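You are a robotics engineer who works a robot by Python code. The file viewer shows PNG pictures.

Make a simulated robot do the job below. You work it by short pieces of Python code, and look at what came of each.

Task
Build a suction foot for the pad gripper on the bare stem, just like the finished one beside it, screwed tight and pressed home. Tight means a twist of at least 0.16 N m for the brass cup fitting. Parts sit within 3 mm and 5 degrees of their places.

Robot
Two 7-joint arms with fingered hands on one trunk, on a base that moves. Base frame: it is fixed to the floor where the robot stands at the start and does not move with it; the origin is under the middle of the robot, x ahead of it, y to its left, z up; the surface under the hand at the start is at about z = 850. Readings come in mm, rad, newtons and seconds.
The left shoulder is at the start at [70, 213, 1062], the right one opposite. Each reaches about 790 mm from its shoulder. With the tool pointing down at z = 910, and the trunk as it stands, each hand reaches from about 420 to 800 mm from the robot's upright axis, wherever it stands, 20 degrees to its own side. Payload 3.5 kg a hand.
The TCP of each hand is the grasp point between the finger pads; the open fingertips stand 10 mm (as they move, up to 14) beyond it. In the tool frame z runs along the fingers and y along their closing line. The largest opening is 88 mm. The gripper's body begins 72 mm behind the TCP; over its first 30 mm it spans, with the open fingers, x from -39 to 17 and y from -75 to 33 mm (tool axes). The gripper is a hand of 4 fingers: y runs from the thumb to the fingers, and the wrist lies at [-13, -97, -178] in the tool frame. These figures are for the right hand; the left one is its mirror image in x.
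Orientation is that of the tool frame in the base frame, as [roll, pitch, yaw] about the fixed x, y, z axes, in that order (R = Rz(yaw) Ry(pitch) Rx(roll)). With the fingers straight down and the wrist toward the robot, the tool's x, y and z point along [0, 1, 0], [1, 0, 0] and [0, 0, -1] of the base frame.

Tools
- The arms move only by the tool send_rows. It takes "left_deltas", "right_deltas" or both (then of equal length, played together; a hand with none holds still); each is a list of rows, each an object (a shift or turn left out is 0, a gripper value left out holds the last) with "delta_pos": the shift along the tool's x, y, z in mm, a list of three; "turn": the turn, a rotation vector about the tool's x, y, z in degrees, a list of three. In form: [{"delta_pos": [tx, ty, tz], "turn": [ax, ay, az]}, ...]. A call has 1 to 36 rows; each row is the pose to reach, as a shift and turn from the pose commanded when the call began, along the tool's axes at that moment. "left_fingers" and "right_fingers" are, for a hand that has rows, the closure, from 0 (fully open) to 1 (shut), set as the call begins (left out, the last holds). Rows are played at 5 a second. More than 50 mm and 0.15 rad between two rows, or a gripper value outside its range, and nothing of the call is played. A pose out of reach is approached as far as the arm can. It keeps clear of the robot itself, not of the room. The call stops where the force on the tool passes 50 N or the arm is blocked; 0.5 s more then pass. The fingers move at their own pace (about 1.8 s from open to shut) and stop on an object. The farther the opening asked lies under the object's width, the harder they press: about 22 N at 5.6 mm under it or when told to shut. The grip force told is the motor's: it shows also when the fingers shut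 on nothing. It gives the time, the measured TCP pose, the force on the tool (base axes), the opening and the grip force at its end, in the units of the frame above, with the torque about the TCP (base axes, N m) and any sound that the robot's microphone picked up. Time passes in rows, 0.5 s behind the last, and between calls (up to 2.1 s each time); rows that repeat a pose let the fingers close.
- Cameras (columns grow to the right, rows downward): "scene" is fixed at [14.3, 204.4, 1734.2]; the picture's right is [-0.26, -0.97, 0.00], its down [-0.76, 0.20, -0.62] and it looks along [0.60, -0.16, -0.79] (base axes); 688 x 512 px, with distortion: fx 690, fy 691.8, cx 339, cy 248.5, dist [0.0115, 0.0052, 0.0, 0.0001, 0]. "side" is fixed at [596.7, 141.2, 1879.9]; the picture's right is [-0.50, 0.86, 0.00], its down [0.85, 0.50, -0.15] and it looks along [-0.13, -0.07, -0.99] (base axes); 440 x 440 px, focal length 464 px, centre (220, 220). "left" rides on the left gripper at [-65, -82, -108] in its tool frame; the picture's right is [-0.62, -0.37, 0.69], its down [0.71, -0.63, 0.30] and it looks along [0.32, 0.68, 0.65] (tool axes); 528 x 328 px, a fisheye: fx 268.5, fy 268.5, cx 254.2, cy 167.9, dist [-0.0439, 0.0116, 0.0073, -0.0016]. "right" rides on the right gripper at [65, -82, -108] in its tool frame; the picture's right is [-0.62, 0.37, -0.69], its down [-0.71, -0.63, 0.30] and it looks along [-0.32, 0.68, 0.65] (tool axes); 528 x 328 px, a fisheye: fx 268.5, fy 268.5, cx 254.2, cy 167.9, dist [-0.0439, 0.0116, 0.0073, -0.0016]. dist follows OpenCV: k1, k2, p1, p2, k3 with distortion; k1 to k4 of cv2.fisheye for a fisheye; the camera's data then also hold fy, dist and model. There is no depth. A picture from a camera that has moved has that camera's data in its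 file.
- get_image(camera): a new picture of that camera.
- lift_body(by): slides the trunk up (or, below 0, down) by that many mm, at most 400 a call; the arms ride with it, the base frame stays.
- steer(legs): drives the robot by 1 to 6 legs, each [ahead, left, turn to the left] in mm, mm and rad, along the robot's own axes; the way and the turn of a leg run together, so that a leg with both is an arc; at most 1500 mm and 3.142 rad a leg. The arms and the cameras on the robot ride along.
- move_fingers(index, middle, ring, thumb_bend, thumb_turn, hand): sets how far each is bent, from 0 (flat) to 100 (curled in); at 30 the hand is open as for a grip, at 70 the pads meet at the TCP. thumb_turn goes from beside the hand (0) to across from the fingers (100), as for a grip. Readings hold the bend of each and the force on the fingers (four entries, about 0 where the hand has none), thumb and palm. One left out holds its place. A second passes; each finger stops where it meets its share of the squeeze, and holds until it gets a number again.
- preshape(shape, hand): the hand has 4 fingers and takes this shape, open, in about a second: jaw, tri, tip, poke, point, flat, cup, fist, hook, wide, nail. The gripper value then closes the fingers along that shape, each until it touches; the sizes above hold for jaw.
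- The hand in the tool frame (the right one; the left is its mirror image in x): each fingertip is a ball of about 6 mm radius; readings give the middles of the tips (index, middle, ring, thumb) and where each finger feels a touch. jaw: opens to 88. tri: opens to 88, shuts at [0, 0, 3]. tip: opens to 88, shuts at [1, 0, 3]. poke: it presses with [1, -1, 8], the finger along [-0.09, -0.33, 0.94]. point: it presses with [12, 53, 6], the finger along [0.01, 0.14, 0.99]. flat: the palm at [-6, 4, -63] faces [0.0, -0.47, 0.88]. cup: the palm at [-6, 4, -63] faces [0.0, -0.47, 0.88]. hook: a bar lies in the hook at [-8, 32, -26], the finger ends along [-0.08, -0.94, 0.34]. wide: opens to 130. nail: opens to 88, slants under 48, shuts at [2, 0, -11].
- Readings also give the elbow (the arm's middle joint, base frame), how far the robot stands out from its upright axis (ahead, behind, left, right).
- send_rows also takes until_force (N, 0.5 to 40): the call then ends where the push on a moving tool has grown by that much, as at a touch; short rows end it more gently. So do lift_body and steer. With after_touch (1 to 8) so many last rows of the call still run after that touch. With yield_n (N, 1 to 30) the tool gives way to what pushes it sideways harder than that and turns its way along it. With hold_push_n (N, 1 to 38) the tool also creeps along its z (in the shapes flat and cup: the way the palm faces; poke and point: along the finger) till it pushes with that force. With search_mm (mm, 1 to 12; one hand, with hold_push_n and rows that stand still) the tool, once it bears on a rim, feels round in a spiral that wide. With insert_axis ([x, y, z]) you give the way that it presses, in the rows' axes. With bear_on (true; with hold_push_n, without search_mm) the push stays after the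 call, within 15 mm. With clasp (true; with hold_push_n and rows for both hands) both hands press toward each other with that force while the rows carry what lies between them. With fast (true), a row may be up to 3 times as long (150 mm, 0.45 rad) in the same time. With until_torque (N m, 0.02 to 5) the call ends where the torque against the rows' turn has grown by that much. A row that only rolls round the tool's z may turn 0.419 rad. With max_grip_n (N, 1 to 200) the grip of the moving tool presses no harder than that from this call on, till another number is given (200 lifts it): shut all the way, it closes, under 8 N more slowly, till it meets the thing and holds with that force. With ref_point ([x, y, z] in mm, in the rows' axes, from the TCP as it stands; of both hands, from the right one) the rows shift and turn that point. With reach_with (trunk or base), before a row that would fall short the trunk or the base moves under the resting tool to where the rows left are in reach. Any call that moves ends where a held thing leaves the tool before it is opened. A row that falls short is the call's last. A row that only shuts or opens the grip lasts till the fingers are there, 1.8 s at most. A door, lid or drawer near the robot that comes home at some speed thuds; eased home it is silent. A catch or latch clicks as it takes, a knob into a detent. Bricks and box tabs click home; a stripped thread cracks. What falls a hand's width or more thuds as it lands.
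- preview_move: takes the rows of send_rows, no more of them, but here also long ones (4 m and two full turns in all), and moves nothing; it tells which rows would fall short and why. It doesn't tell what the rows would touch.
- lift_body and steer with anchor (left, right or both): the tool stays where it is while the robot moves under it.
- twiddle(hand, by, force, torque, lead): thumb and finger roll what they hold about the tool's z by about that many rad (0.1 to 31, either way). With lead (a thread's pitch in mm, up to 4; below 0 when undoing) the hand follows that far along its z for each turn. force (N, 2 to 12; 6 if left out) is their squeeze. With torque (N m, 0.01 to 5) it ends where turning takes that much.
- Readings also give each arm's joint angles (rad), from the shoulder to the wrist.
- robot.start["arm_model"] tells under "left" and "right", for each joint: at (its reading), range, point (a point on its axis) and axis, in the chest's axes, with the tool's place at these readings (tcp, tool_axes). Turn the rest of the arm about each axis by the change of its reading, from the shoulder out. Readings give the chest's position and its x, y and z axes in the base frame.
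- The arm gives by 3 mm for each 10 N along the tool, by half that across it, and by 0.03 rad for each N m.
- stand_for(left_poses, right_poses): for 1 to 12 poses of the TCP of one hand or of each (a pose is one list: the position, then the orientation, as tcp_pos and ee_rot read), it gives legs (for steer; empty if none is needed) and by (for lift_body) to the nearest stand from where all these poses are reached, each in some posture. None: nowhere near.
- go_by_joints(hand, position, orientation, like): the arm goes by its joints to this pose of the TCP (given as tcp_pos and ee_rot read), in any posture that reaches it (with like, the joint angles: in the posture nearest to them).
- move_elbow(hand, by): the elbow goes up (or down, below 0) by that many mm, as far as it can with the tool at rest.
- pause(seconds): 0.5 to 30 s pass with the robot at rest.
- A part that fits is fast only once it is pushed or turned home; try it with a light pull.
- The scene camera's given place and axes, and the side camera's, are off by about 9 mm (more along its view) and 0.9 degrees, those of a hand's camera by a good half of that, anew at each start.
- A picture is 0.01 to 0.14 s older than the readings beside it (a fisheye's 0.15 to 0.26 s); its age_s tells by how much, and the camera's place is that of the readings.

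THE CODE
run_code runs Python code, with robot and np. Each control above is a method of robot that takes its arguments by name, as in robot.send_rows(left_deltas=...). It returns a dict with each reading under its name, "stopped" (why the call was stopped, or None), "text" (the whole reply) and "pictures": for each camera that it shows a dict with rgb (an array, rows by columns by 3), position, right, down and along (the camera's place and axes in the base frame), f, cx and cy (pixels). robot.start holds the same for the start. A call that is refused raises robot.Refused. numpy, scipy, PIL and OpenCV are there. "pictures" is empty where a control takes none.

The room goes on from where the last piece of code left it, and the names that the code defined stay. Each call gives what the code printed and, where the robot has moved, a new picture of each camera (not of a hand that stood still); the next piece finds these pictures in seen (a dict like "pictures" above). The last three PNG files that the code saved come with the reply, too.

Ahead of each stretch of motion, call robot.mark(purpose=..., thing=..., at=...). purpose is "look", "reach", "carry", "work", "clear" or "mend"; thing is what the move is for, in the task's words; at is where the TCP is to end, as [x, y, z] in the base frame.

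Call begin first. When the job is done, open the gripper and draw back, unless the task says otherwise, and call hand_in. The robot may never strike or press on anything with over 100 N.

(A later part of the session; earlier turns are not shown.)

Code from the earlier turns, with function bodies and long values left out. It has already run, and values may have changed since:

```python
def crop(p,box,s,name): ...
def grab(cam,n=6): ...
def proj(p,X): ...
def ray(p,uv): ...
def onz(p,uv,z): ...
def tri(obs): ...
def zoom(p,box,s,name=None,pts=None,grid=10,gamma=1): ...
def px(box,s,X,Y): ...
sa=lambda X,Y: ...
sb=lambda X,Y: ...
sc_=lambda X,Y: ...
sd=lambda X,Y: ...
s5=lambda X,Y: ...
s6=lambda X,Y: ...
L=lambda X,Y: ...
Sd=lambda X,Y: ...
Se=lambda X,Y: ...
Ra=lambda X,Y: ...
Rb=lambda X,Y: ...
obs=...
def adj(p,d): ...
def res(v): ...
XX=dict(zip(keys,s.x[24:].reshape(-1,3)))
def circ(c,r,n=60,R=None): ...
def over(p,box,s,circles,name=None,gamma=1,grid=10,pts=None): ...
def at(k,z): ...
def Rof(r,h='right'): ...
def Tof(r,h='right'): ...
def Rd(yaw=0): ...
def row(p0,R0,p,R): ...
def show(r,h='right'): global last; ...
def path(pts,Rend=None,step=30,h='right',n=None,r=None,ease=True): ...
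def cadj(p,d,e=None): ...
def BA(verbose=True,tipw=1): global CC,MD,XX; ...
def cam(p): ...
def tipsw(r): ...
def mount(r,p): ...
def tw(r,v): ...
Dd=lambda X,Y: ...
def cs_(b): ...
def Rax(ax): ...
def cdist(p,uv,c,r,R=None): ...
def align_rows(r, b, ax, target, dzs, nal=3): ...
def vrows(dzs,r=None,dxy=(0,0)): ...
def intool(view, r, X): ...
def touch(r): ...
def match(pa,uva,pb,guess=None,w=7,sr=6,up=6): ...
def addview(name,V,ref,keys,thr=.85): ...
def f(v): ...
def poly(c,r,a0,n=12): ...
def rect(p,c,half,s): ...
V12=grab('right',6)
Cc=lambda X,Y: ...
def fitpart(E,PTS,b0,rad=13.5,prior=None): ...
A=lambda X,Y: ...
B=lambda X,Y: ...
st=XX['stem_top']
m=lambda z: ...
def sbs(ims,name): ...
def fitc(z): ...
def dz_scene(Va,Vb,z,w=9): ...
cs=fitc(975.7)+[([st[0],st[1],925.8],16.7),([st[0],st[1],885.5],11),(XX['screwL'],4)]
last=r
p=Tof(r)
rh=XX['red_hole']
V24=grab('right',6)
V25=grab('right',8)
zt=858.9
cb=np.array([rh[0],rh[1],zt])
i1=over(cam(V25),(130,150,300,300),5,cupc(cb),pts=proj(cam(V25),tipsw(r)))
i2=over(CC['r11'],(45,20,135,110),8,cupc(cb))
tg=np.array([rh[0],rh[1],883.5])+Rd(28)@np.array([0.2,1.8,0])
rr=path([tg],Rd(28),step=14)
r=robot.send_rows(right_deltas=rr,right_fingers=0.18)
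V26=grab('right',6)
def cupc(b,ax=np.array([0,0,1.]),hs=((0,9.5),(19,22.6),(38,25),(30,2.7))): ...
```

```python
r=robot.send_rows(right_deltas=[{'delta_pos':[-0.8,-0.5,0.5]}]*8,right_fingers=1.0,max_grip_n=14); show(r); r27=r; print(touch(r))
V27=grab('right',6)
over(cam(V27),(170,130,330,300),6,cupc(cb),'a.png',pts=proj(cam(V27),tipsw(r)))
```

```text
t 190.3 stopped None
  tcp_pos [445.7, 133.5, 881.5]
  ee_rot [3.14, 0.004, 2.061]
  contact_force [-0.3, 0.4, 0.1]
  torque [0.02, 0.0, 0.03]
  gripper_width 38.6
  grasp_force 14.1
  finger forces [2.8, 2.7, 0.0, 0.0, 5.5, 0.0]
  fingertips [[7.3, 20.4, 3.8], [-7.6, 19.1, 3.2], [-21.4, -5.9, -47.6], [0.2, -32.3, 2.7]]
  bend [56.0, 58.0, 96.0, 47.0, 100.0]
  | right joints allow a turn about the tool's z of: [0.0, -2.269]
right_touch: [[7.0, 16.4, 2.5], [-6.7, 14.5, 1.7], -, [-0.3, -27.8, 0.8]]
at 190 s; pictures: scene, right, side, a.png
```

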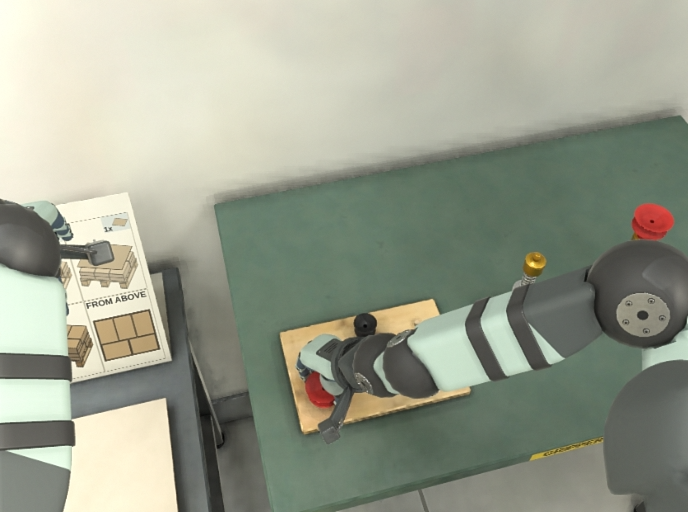

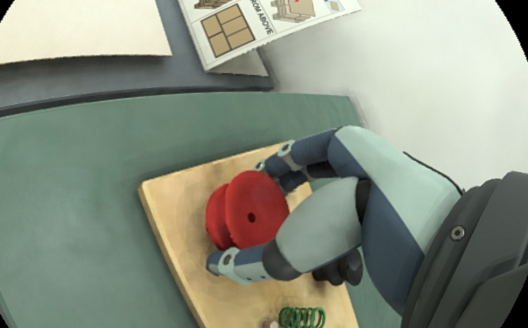

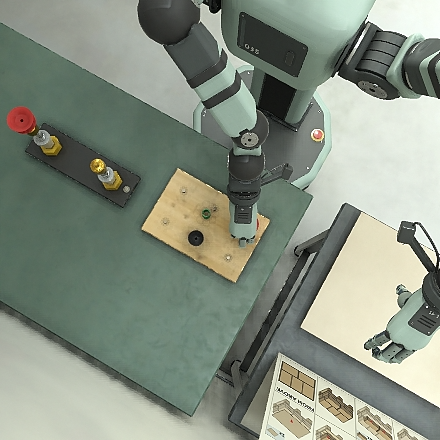

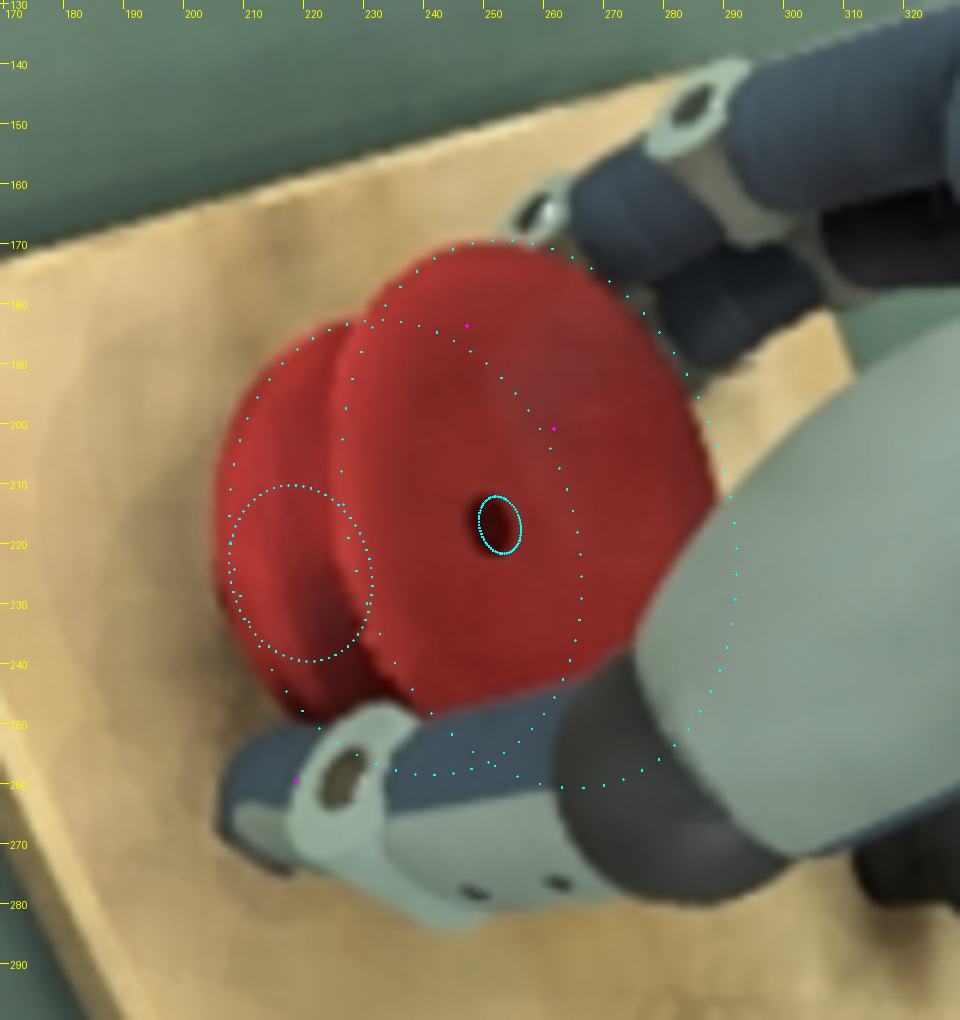

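```python
tg=np.array([st[0],st[1],1044])-Rd(22)@np.array([3,-5,0])
robot.mark(purpose='carry',thing='red suction cup onto the brass fitting',at=[float(tg[0]),float(tg[1]),1017])
p=Tof(last)
rr=path([[p[0],p[1],1000],[475,-40,1075],[tg[0],tg[1],1075],tg],Rd(22),step=32)
rr=[{'delta_pos':[0,0,-3],'turn':[0,0,0]}]+rr+[rr[-1]]
print([np.round(Tof(last)+Rof(last)@np.array(q['delta_pos'])).tolist() for q in rr])
pv=robot.preview_move(right_deltas=rr)['text']; print(pv)
if pv.startswith('every row'):
    r=robot.send_rows(right_deltas=rr); show(r); r28=r; print(touch(r))
    V28=grab('right',8); V28c=grab('scene',8); V28s=grab('side',8)
    zoom(V28,(130,155,310,285),7,'a.png')
    zoom(V28c,(500,205,580,295),11,'b.png')
    zoom(V28s,(65,135,135,200),14,'c.png')
```

```text
[[446.0, 134.0, 884.0], [446.0, 134.0, 891.0], [446.0, 134.0, 904.0], [446.0, 133.0, 921.0], [446.0, 132.0, 942.0], [447.0, 128.0, 964.0], [448.0, 117.0, 988.0], [452.0, 98.0, 1007.0], [456.0, 75.0, 1024.0], [460.0, 48.0, 1037.0], [465.0, 20.0, 1048.0], [470.0, -8.0, 1058.0], [475.0, -36.0, 1066.0], [481.0, -64.0, 1071.0], [487.0, -91.0, 1074.0], [492.0, -116.0, 1075.0], [497.0, -139.0, 1074.0], [502.0, -159.0, 1072.0], [505.0, -174.0, 1065.0], [506.0, -178.0, 1053.0], [506.0, -178.0, 1044.0], [506.0, -178.0, 1044.0]]
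every row is in reach
right fingertips at the last pose, as now bent (base frame): [[523.0, -166.0, 1041.0], [527.0, -180.0, 1042.0], [509.0, -202.0, 1092.0], [477.0, -192.0, 1042.0]]
t 195.2 stopped None
  tcp_pos [507.6, -180.6, 1044.9]
  ee_rot [-3.139, -0.007, 1.956]
  contact_force [-0.1, -0.3, 0.1]
  torque [0.0, 0.02, -0.01]
  gripper_width 22.9
  grasp_force 14.2
  finger forces [13.5, 1.5, 0.1, 0.1, 14.1, 0.1]
  fingertips [[8.7, 12.8, 2.5], [-6.7, 7.2, 1.4], [-21.2, -3.5, -55.0], [0.1, -21.9, 0.5]]
  bend [64.0, 70.0, 100.0, 56.0, 100.0]
  | right joints allow a turn about the tool's z of: [1.745, -2.443]
right_touch: [[9.7, 20.3, -11.2], [-3.9, 18.3, -9.6], -, [1.1, -25.2, -12.4]]
at 195 s; pictures: scene, right, side, a.png, b.png, c.png
```

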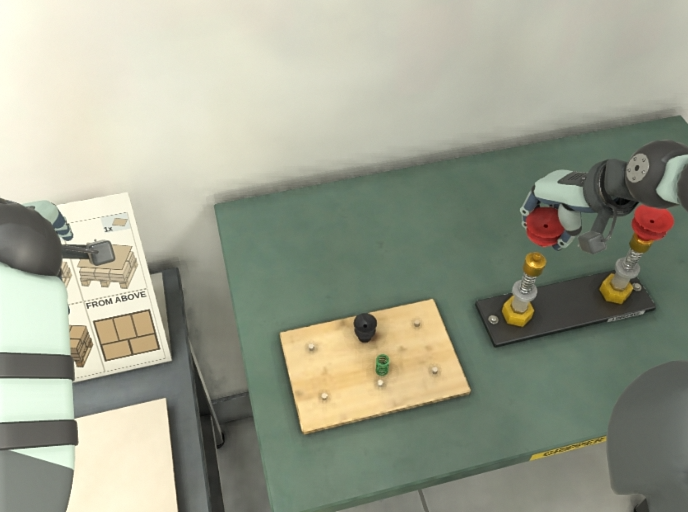

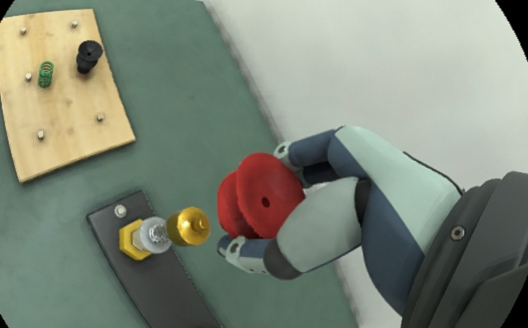

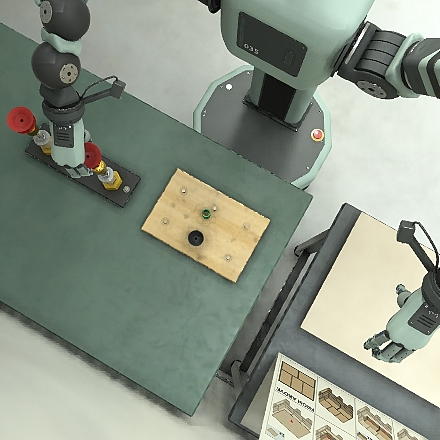

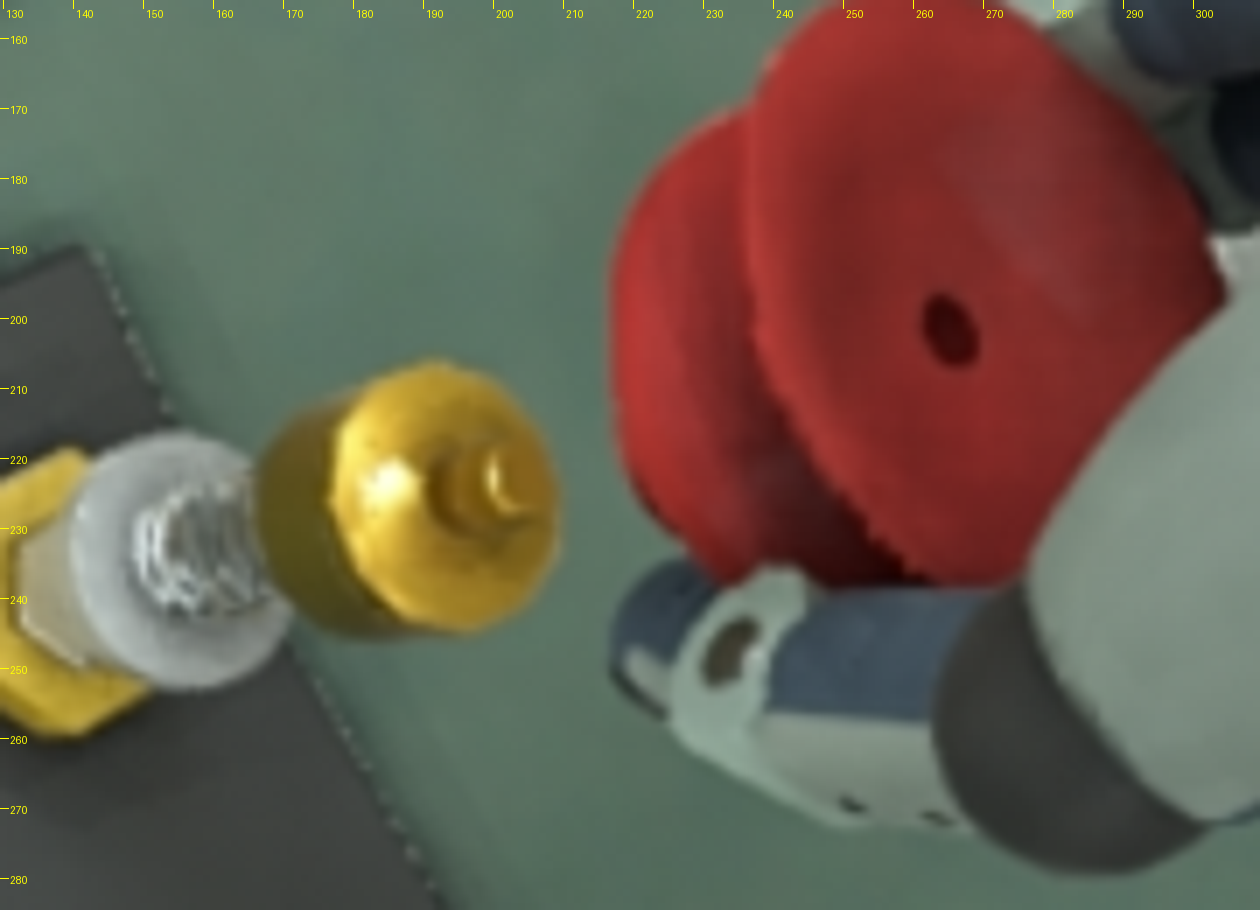

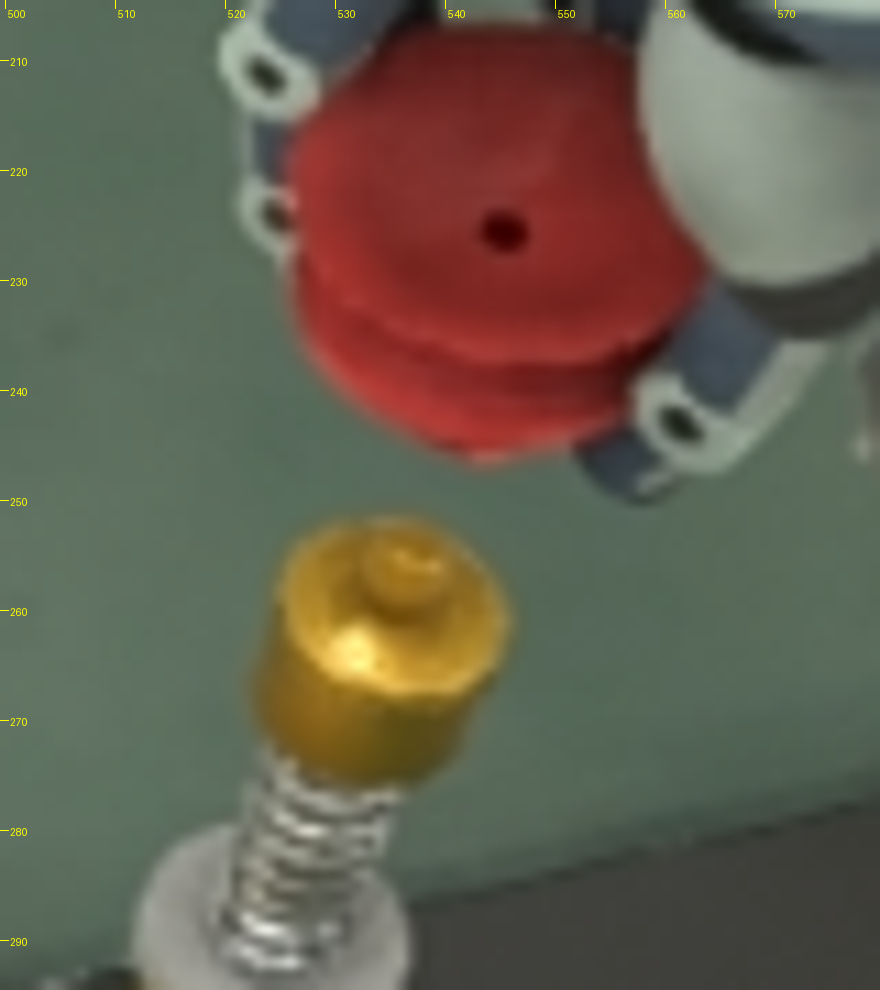

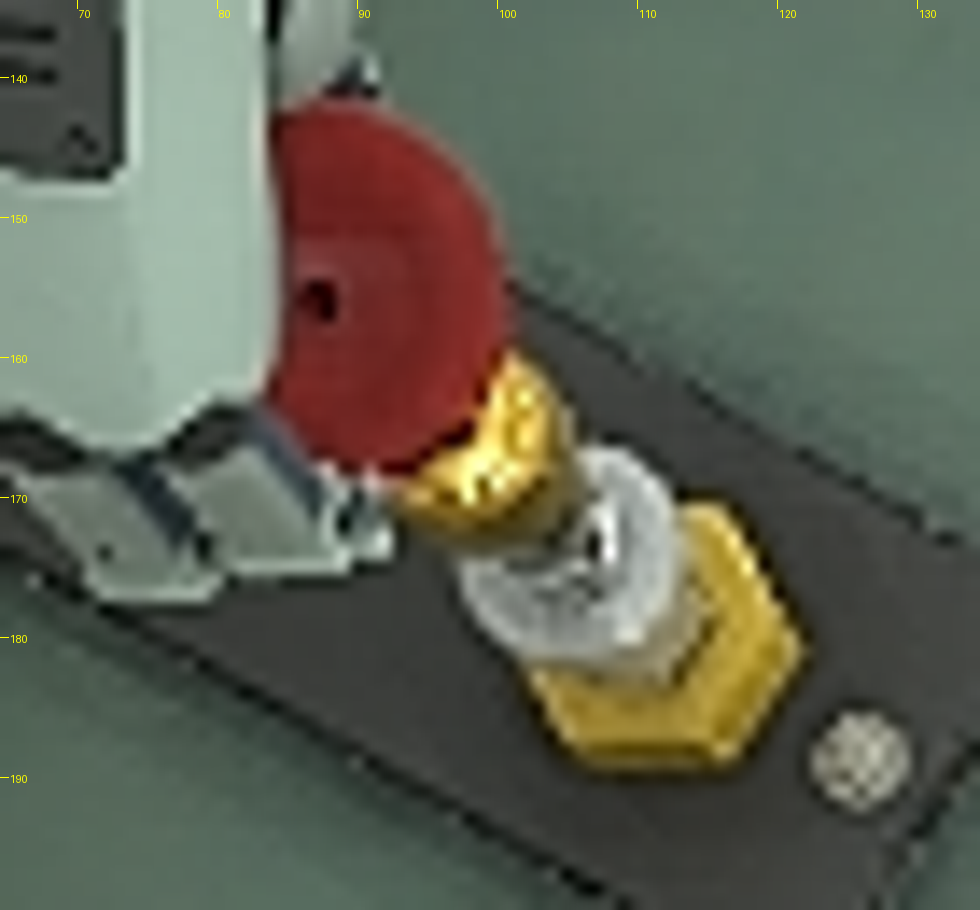

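```python
addview('r28',V28,'r9',['black_hole','green_top','peg1','peg2','tray_fl','tray_fr','tray_nr','screwL','plate_fl'])
A=lambda X,Y:px((130,155),7,X,Y); B=lambda X,Y:px((500,205),11,X,Y); Cc=lambda X,Y:px((65,135),14,X,Y)
obs['cup28']={'r28':A(950,330),'scene':B(504,232),'side':Cc(317,301)}
BA(verbose=False); st=XX['stem_top']; print(st)
for k in ['cup28']: print(k,XX[k].round(1),{c:np.round(proj(CC[c],XX[k])[0]-uv,1).tolist() for c,uv in obs[k].items()})
E=[('r28',38,[A(*a) for a in [(747,200),(752,110),(775,50),(830,3),(756,330),(790,420),(860,515),(1060,42),(1140,125),(1200,220),(1226,290)]]),
   ('r28',19,[A(*a) for a in [(609,330),(615,250),(645,180),(700,125),(614,420),(640,495),(690,555)]]),
   ('scene',38,[B(*a) for a in [(288,170),(300,125),(300,240),(350,305),(430,348),(520,364),(610,355),(670,325),(450,24),(540,27)]]),
   ('scene',19,[B(*a) for a in [(291,290),(310,350),(370,410),(440,448),(560,448),(620,425)]]),
   ('side',38,[Cc(*a) for a in [(320,97),(400,112),(470,170),(503,260),(503,340),(465,420),(390,467),(320,468)]])]
b28,ax28=fitpart(E,[('r28',30,A(950,330)),('scene',30,B(504,232)),('side',30,Cc(317,301))],XX['cup28']-[0,0,30],rad={38:25,19:22.6})
barb=np.array([st[0],st[1],975.7+32.4])
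print('bottom-barb',b28-barb,'tilt',np.degrees(np.arccos(ax28[2])),'bottom in tool',Rof(r28).T@(b28-Tof(r28)),'axis in tool',Rof(r28).T@ax28)
cs=cupc(b28,ax28)+fitc(975.7)+[(barb,3.7)]
over(CC['r28'],(130,145,310,285),6,cs,'a.png')
sbs([over(CC['scene']|{'rgb':V28c['rgb']},(505,200,580,285),10,cs),over(CC['side']|{'rgb':V28s['rgb']},(70,135,125,190),15,cs)],'b.png')
```

```text
black_hole [-0.3 -0.7] 0.98
green_top [-0.3 -0.8] 0.96
peg1 [-0.2 -0.8] 0.98
peg2 [-0.7 -0.8] 0.44
tray_fl [-0.3 -0.5] 1.0
tray_fr [-0.3 -1.2] 0.99
tray_nr [ 0. -1.] 1.0
screwL [-0.7 -0.8] 0.98
plate_fl [-0.8 -1. ] 0.98
[ 500.28941558 -177.17590072  988.81397212]
cup28 [ 502.  -175.8 1064.3] {'r28': [0.0, 0.0], 'scene': [-0.1, -0.1], 'side': [0.1, -0.0]}
fit [ 501.091 -179.083 1034.282    0.019    0.107   -0.023    0.17 ] sd [0.293 0.253 0.222 0.006 0.007 0.119 0.088] rms 0.5
bottom-barb [ 0.80155478 -1.90682607 26.18211149] tilt 6.215214120954971 bottom in tool [ 3.77742553 -5.43433218 10.65871621] axis in tool [ 0.09880591  0.05473594 -0.99360021]
at 195 s; pictures: a.png, b.png
```

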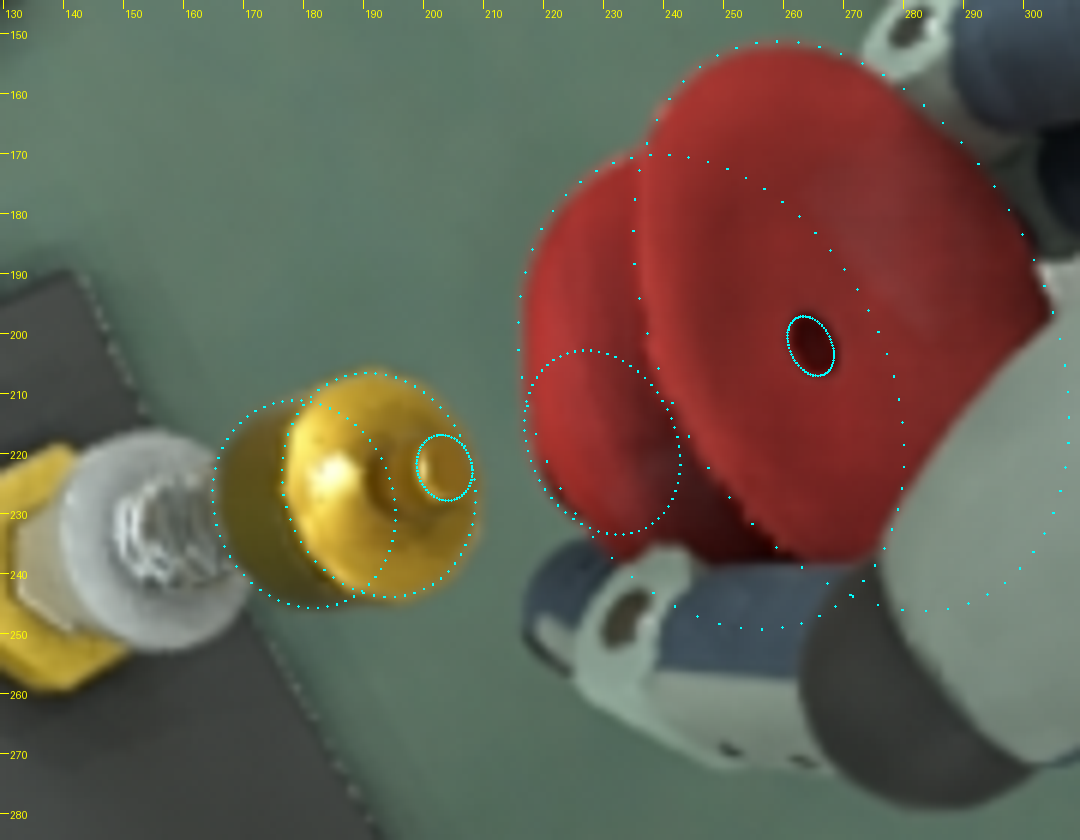

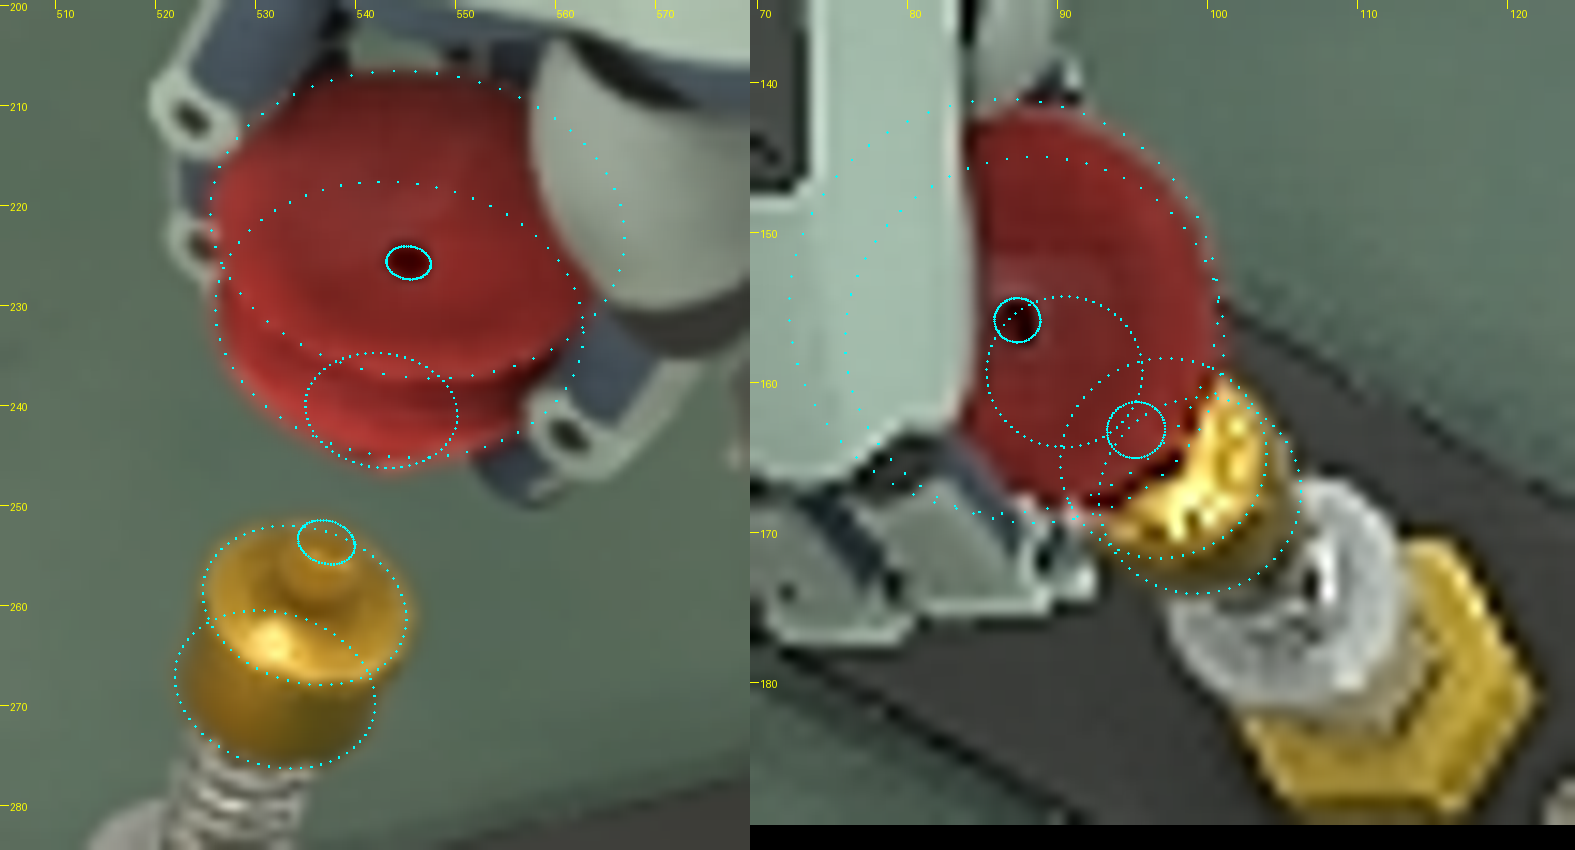

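```python
dzs=[3,7,11,15,18,21,23,25,26.5,28,29.5,31,32.5,34,35.5,37,38.5,40]
rr=align_rows(r28,b28,ax28,[st[0]+0.1,st[1]-0.1],dzs,nal=5)
r=robot.send_rows(right_deltas=rr,until_force=4); show(r); r29=r; print(touch(r))
V29=grab('right',8); V29c=grab('scene',8); V29s=grab('side',8)
zoom(V29,(130,145,310,285),7,'a.png')
zoom(V29c,(500,215,580,305),11,'b.png')
zoom(V29s,(65,135,135,200),14,'c.png')
```

```text
t 199.6 stopped stopped in row 18 (right hand): the force on the tool changed by as much as was asked; the commanded pose now lies on the row's line, as far along as the tool got
  tcp_pos [505.1, -180.0, 1006.3]
  ee_rot [3.087, -0.097, 1.961]
  contact_force [0.2, -0.3, 1.6]
  torque [0.07, 0.03, 0.01]
  gripper_width 22.9
  grasp_force 13.9
  finger forces [13.1, 1.3, 0.1, 0.0, 13.7, 0.0]
  fingertips [[6.7, 13.0, 1.9], [-7.2, 7.6, 2.3], [-21.2, -3.5, -55.0], [0.8, -24.3, 0.9]]
  bend [64.0, 70.0, 100.0, 55.0, 100.0]
  | right joints allow a turn about the tool's z of: [2.094, -3.84]
  | heard: snap
  | stopped in row 18 (right hand): the force on the tool changed by as much as was asked; the commanded pose now lies on the row's line, as far along as the tool got
right_touch: [[7.9, 19.0, -10.8], [-5.3, 18.7, -11.1], -, [1.0, -25.0, -13.1]]
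at 200 s; pictures: scene, right, side, a.png, b.png, c.png
```

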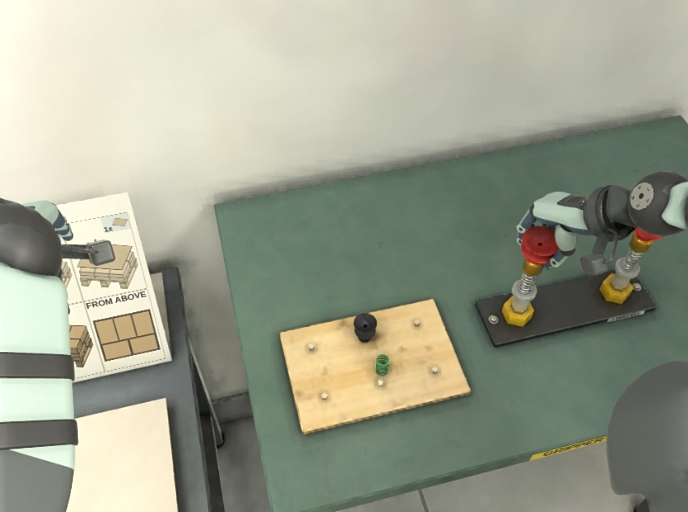

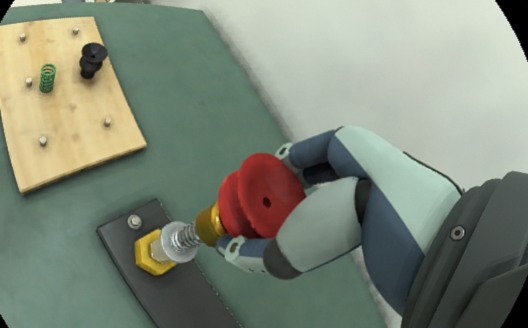

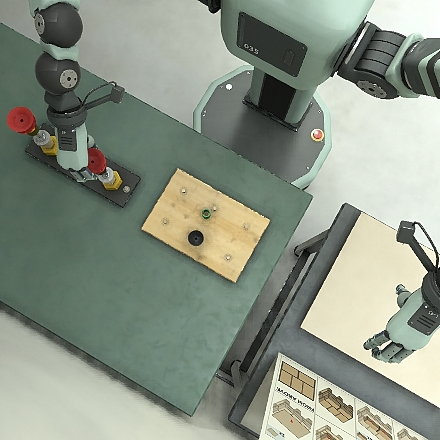

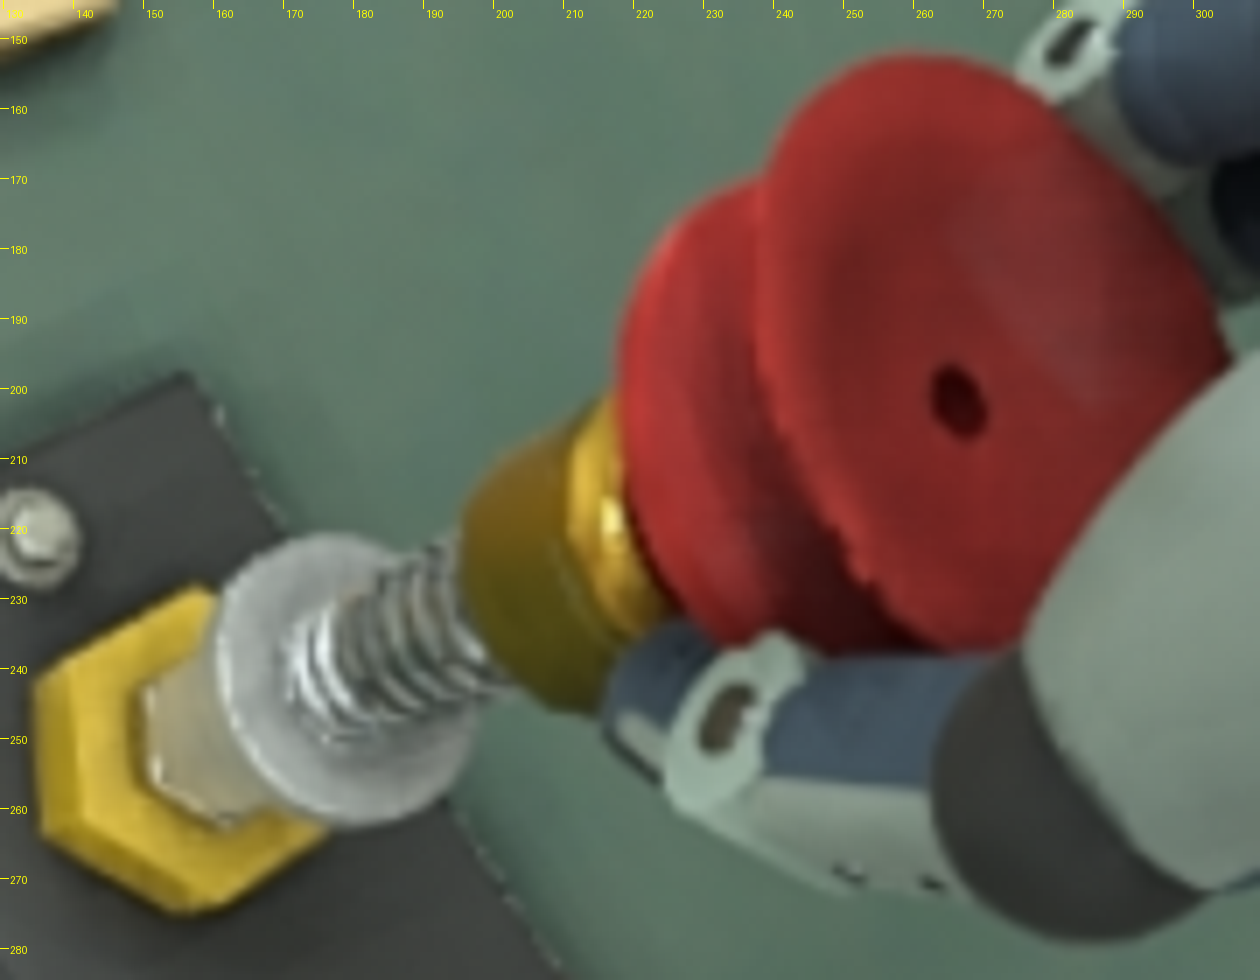

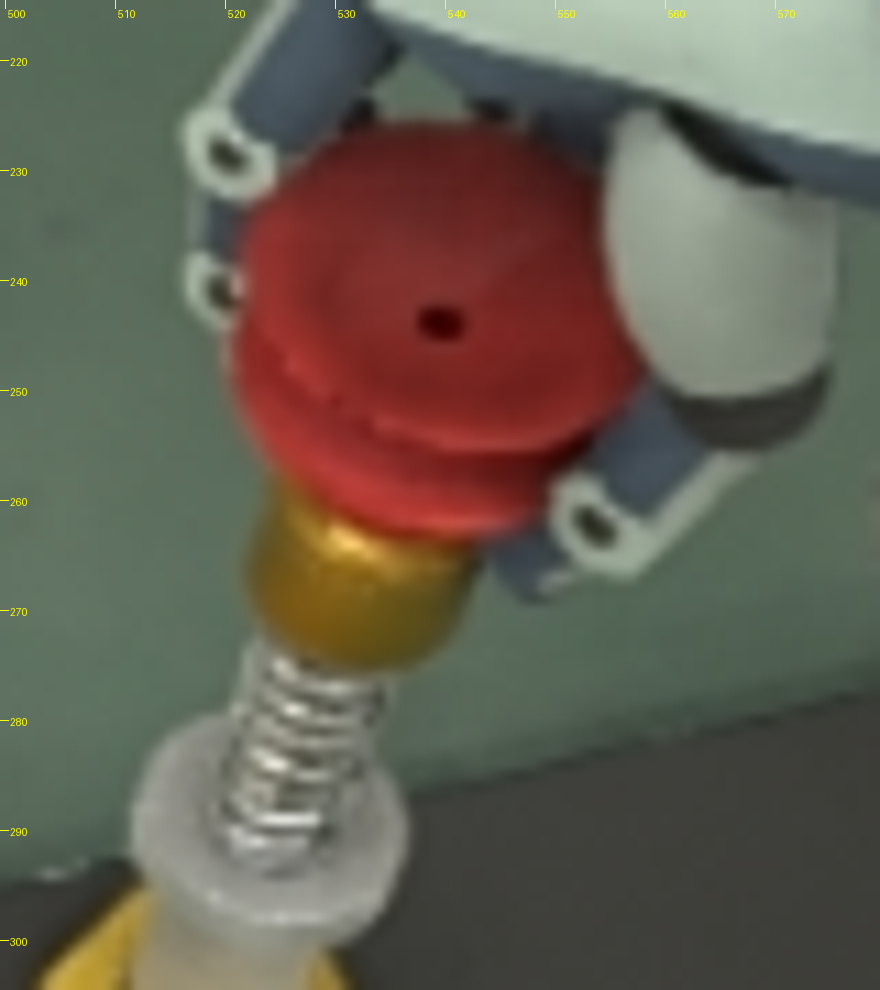

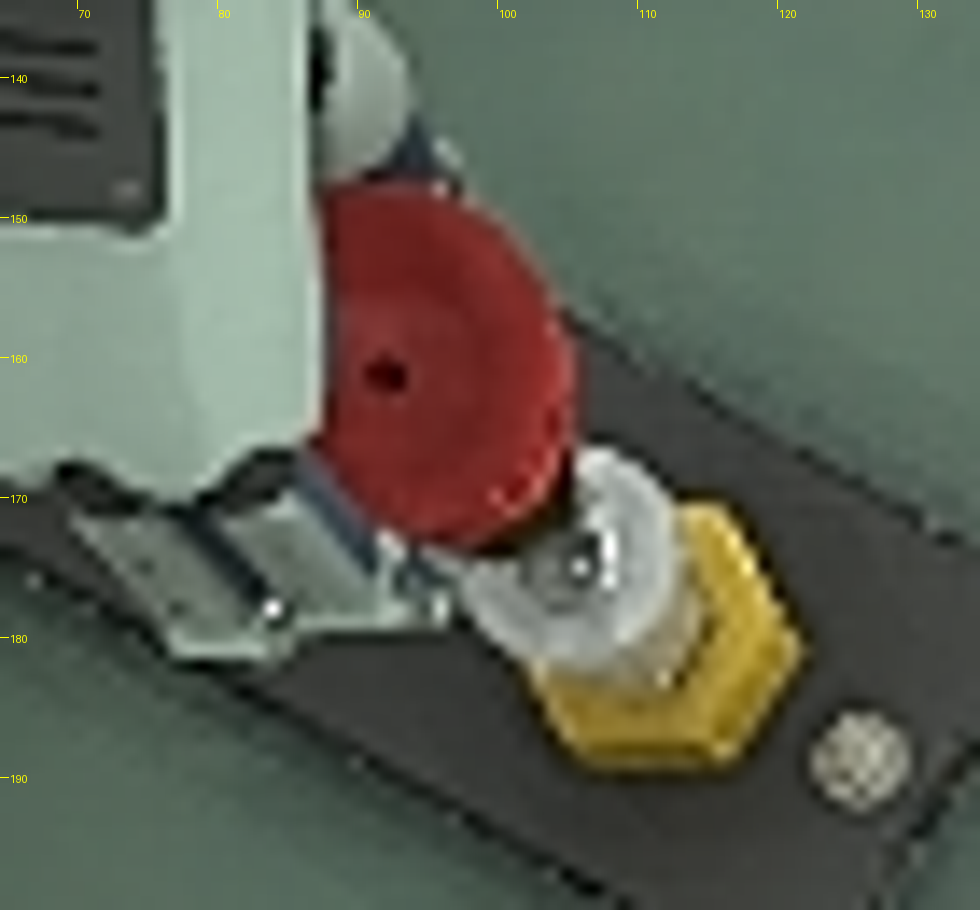

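```python
addview('r29',V29,'r28',['black_hole','green_top','peg1','tray_fl','tray_fr','tray_nr','screwL','plate_fl'])
A=lambda X,Y:px((130,145),7,X,Y); B=lambda X,Y:px((500,215),11,X,Y); Cc=lambda X,Y:px((65,135),14,X,Y)
obs['cup29']={'r29':A(958,401),'scene':B(441,323),'side':Cc(386,375)}
BA(verbose=False); st=XX['stem_top']; print(st)
for k in ['cup29','model_hole','flange','model_flange']: print(k,XX[k].round(1),{c:np.round(proj(CC[c],XX[k])[0]-uv,1).tolist() for c,uv in obs[k].items()})
E=[('r29',38,[A(*a) for a in [(757,270),(765,185),(800,110),(860,62),(925,50),(1000,68),(768,400),(800,485),(870,585),(1150,195),(1205,285),(1232,360)]]),
   ('r29',19,[A(*a) for a in [(617,400),(624,320),(655,250),(710,198),(625,495),(650,570),(700,630)]]),
   ('scene',38,[B(*a) for a in [(241,255),(265,200),(350,135),(440,120),(530,140),(590,175),(285,358),(380,425),(490,452),(570,435),(630,395)]]),
   ('scene',19,[B(*a) for a in [(229,350),(245,425),(300,490),(380,530),(460,541),(530,525)]]),
   ('side',38,[Cc(*a) for a in [(380,180),(470,200),(530,260),(563,350),(545,440),(490,510),(420,535)]])]
b29,ax29=fitpart(E,[('r29',30,A(958,401)),('scene',30,B(441,323)),('side',30,Cc(386,375))],XX['cup29']-[0,0,30],rad={38:25,19:22.6})
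print('bottom',b29,'tilt',np.degrees(np.arccos(ax29[2])))
```

```text
black_hole [-0.5  0.7] 0.95
green_top [-0.7  1.5] 0.81
peg1 [-0.5  1. ] 0.98
tray_fl [-0.2  0.7] 1.0
tray_fr [-0.5  1.5] 0.99
tray_nr [-0.5  1.7] 0.99
screwL [-0.7  1.3] 0.89
plate_fl [0.  1.2] 0.97
[ 500.36465633 -177.25068438  988.65834205]
cup29 [ 502.2 -177.3 1026.6] {'r29': [0.0, -0.0], 'scene': [0.0, 0.0], 'side': [0.1, 0.1]}
model_hole [ 500.1 -337.3 1026.8] {'scene': [-0.1, 0.1], 'right': [0.2, 0.0], 'side': [0.1, 0.0]}
flange [ 500.5 -177.1  925.3] {'r9': [-0.3, 0.1], 'side': [0.3, 0.1], 'r14': [0.4, -0.0]}
model_flange [ 500.1 -337.1  926.3] {'scene': [0.1, -0.1], 'right': [-0.2, 0.2], 'side': [-0.1, 0.2]}
fit [ 501.949 -177.151  996.19     0.005   -0.007   -0.005    0.112] sd [0.289 0.246 0.207 0.006 0.007 0.118 0.087] rms 0.55
bottom [ 501.94858123 -177.15108954  996.19024108] tilt 0.5036457289555124
at 200 s; pictures: none, as the robot has not moved
```

```python
robot.mark(purpose='work',thing='press the red suction cup home',at=[504,-180,1003])
r=robot.send_rows(right_deltas=vrows([0.8,1.6,2.4,3.2,4,4.8,5.6,6.4],dxy=(-1.0,0)),until_force=9); show(r); r30=r; print(touch(r))
V30c=grab('scene',8); V30=grab('right',6)
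c=obs['cup29']['scene']; uv,q=match(V29c,c,V30c,w=5,sr=4,up=12); print('hole shift px',uv-c,q)
zoom(V30,(130,145,310,285),6,'a.png')
```

```text
t 201.3 stopped None
  tcp_pos [506.1, -178.5, 1005.2]
  ee_rot [3.079, -0.098, 1.963]
  contact_force [0.0, -0.7, 8.8]
  torque [0.03, -0.04, 0.0]
  gripper_width 22.9
  grasp_force 14.3
  finger forces [12.5, 3.1, 0.0, 0.0, 13.5, 0.1]
  fingertips [[6.7, 13.0, 1.9], [-6.6, 7.2, 2.2], [-21.2, -3.5, -55.0], [0.7, -22.2, 0.8]]
  bend [65.0, 70.0, 100.0, 55.0, 100.0]
  | right joints allow a turn about the tool's z of: [2.094, -3.84]
right_touch: [[7.7, 20.5, -11.1], [-4.2, 4.4, 7.8], -, [0.6, -25.0, -12.5]]
hole shift px [0.41666667 0.91666667] 0.9729278087615967
at 201 s; pictures: scene, side, a.png
```

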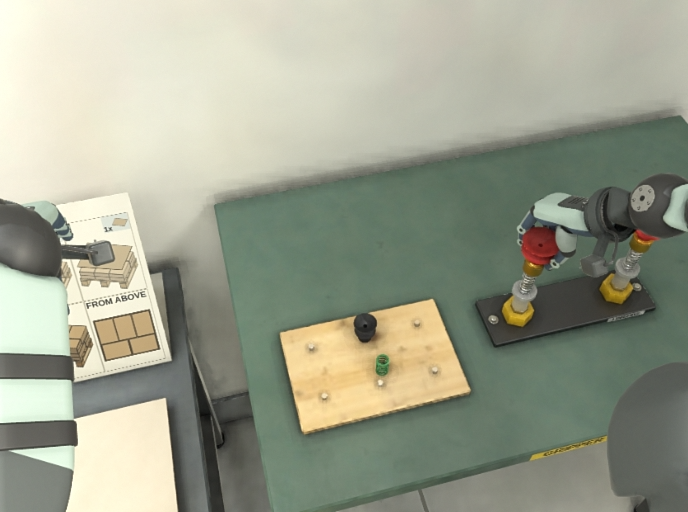

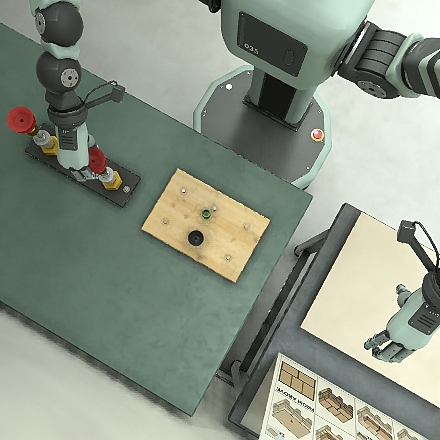

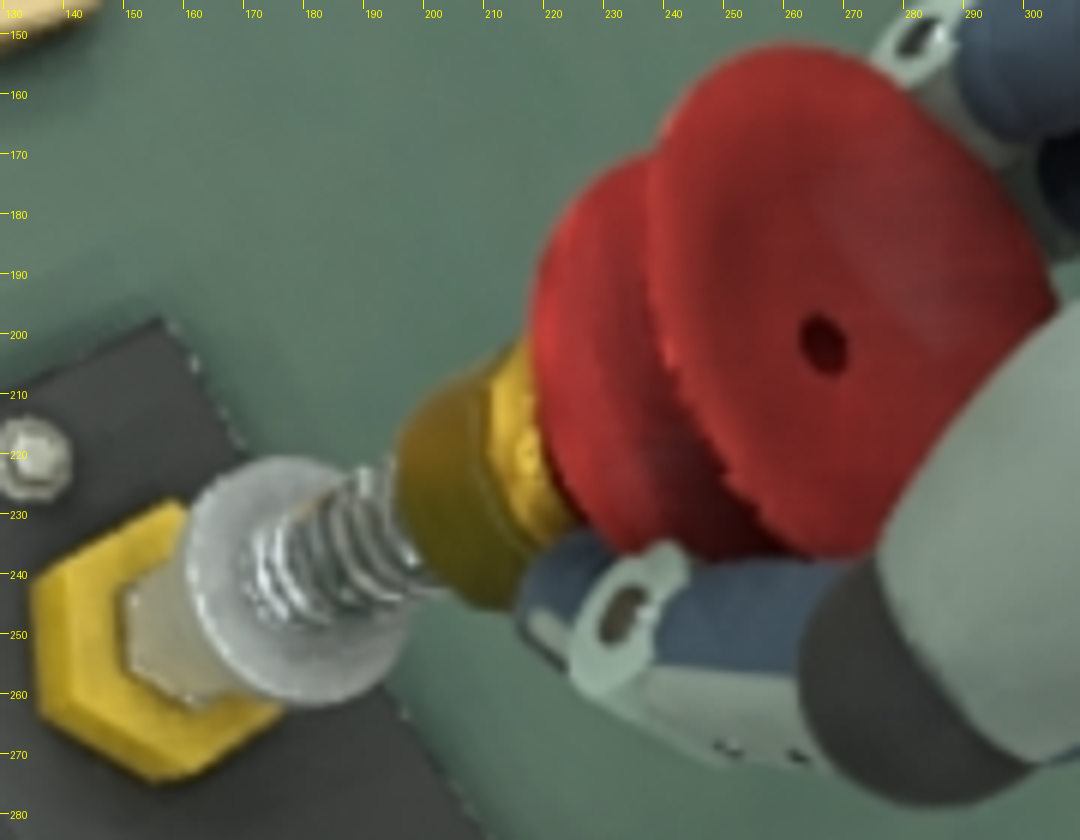

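```python
robot.mark(purpose='work',thing='try the red suction cup with a light pull',at=[505,-179,1010])
r=robot.send_rows(right_deltas=vrows([-3,-6])); show(r)
r=robot.send_rows(right_deltas=vrows([-0.7,-1.4,-2.1,-2.8,-3.5,-4.2,-4.9,-5.6]),until_force=3.5); show(r); r31=r; print(touch(r))
V31c=grab('scene',8); V31=grab('right',6); V31s=grab('side',8)
c=obs['cup29']['scene']; uv,q=match(V29c,c,V31c,w=5,sr=4,up=12); print('hole shift px',uv-c,q)
cf=proj(CC['scene'],[st[0],st[1],980])[0]+[0,4]; uv,q=match(V29c,cf,V31c,w=7,sr=4,up=12); print('fitting shift px',uv-cf,q)
zoom(V31,(130,145,310,285),6,'a.png')
```

```text
t 202.2 stopped None
  tcp_pos [503.9, -178.7, 1005.5]
  ee_rot [3.084, -0.097, 1.963]
  contact_force [2.0, 0.1, 1.8]
  torque [0.03, -0.11, -0.01]
  gripper_width 22.9
  grasp_force 13.4
  finger forces [13.3, 2.8, 0.0, 0.0, 14.4, 0.0]
  fingertips [[6.7, 13.0, 1.9], [-7.2, 8.2, 1.9], [-21.2, -3.5, -55.0], [1.2, -23.4, 1.0]]
  bend [65.0, 70.0, 100.0, 55.0, 100.0]
  | right joints allow a turn about the tool's z of: [2.094, -3.84]
t 204.3 stopped None
  tcp_pos [504.9, -180.2, 1010.2]
  ee_rot [3.086, -0.097, 1.963]
  contact_force [-0.1, 0.0, -3.4]
  torque [0.01, -0.01, 0.0]
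  gripper_width 22.7
  grasp_force 14.0
  finger forces [13.1, 1.5, 0.0, 0.0, 14.3, 0.1]
  fingertips [[6.7, 13.0, 1.9], [-7.2, 8.2, 1.9], [-21.2, -3.5, -55.0], [-0.1, -22.7, 1.3]]
  bend [65.0, 70.0, 100.0, 56.0, 100.0]
  | right joints allow a turn about the tool's z of: [2.094, -3.84]
right_touch: [[8.7, 19.7, -11.0], [-5.2, 17.9, -11.3], -, [0.7, -25.4, -13.0]]
hole shift px [ 1.66666667 -1.5       ] 0.9740220904350281
fitting shift px [ 1.16666667 -1.25      ] 0.933158814907074
at 204 s; pictures: scene, right, side, a.png
```

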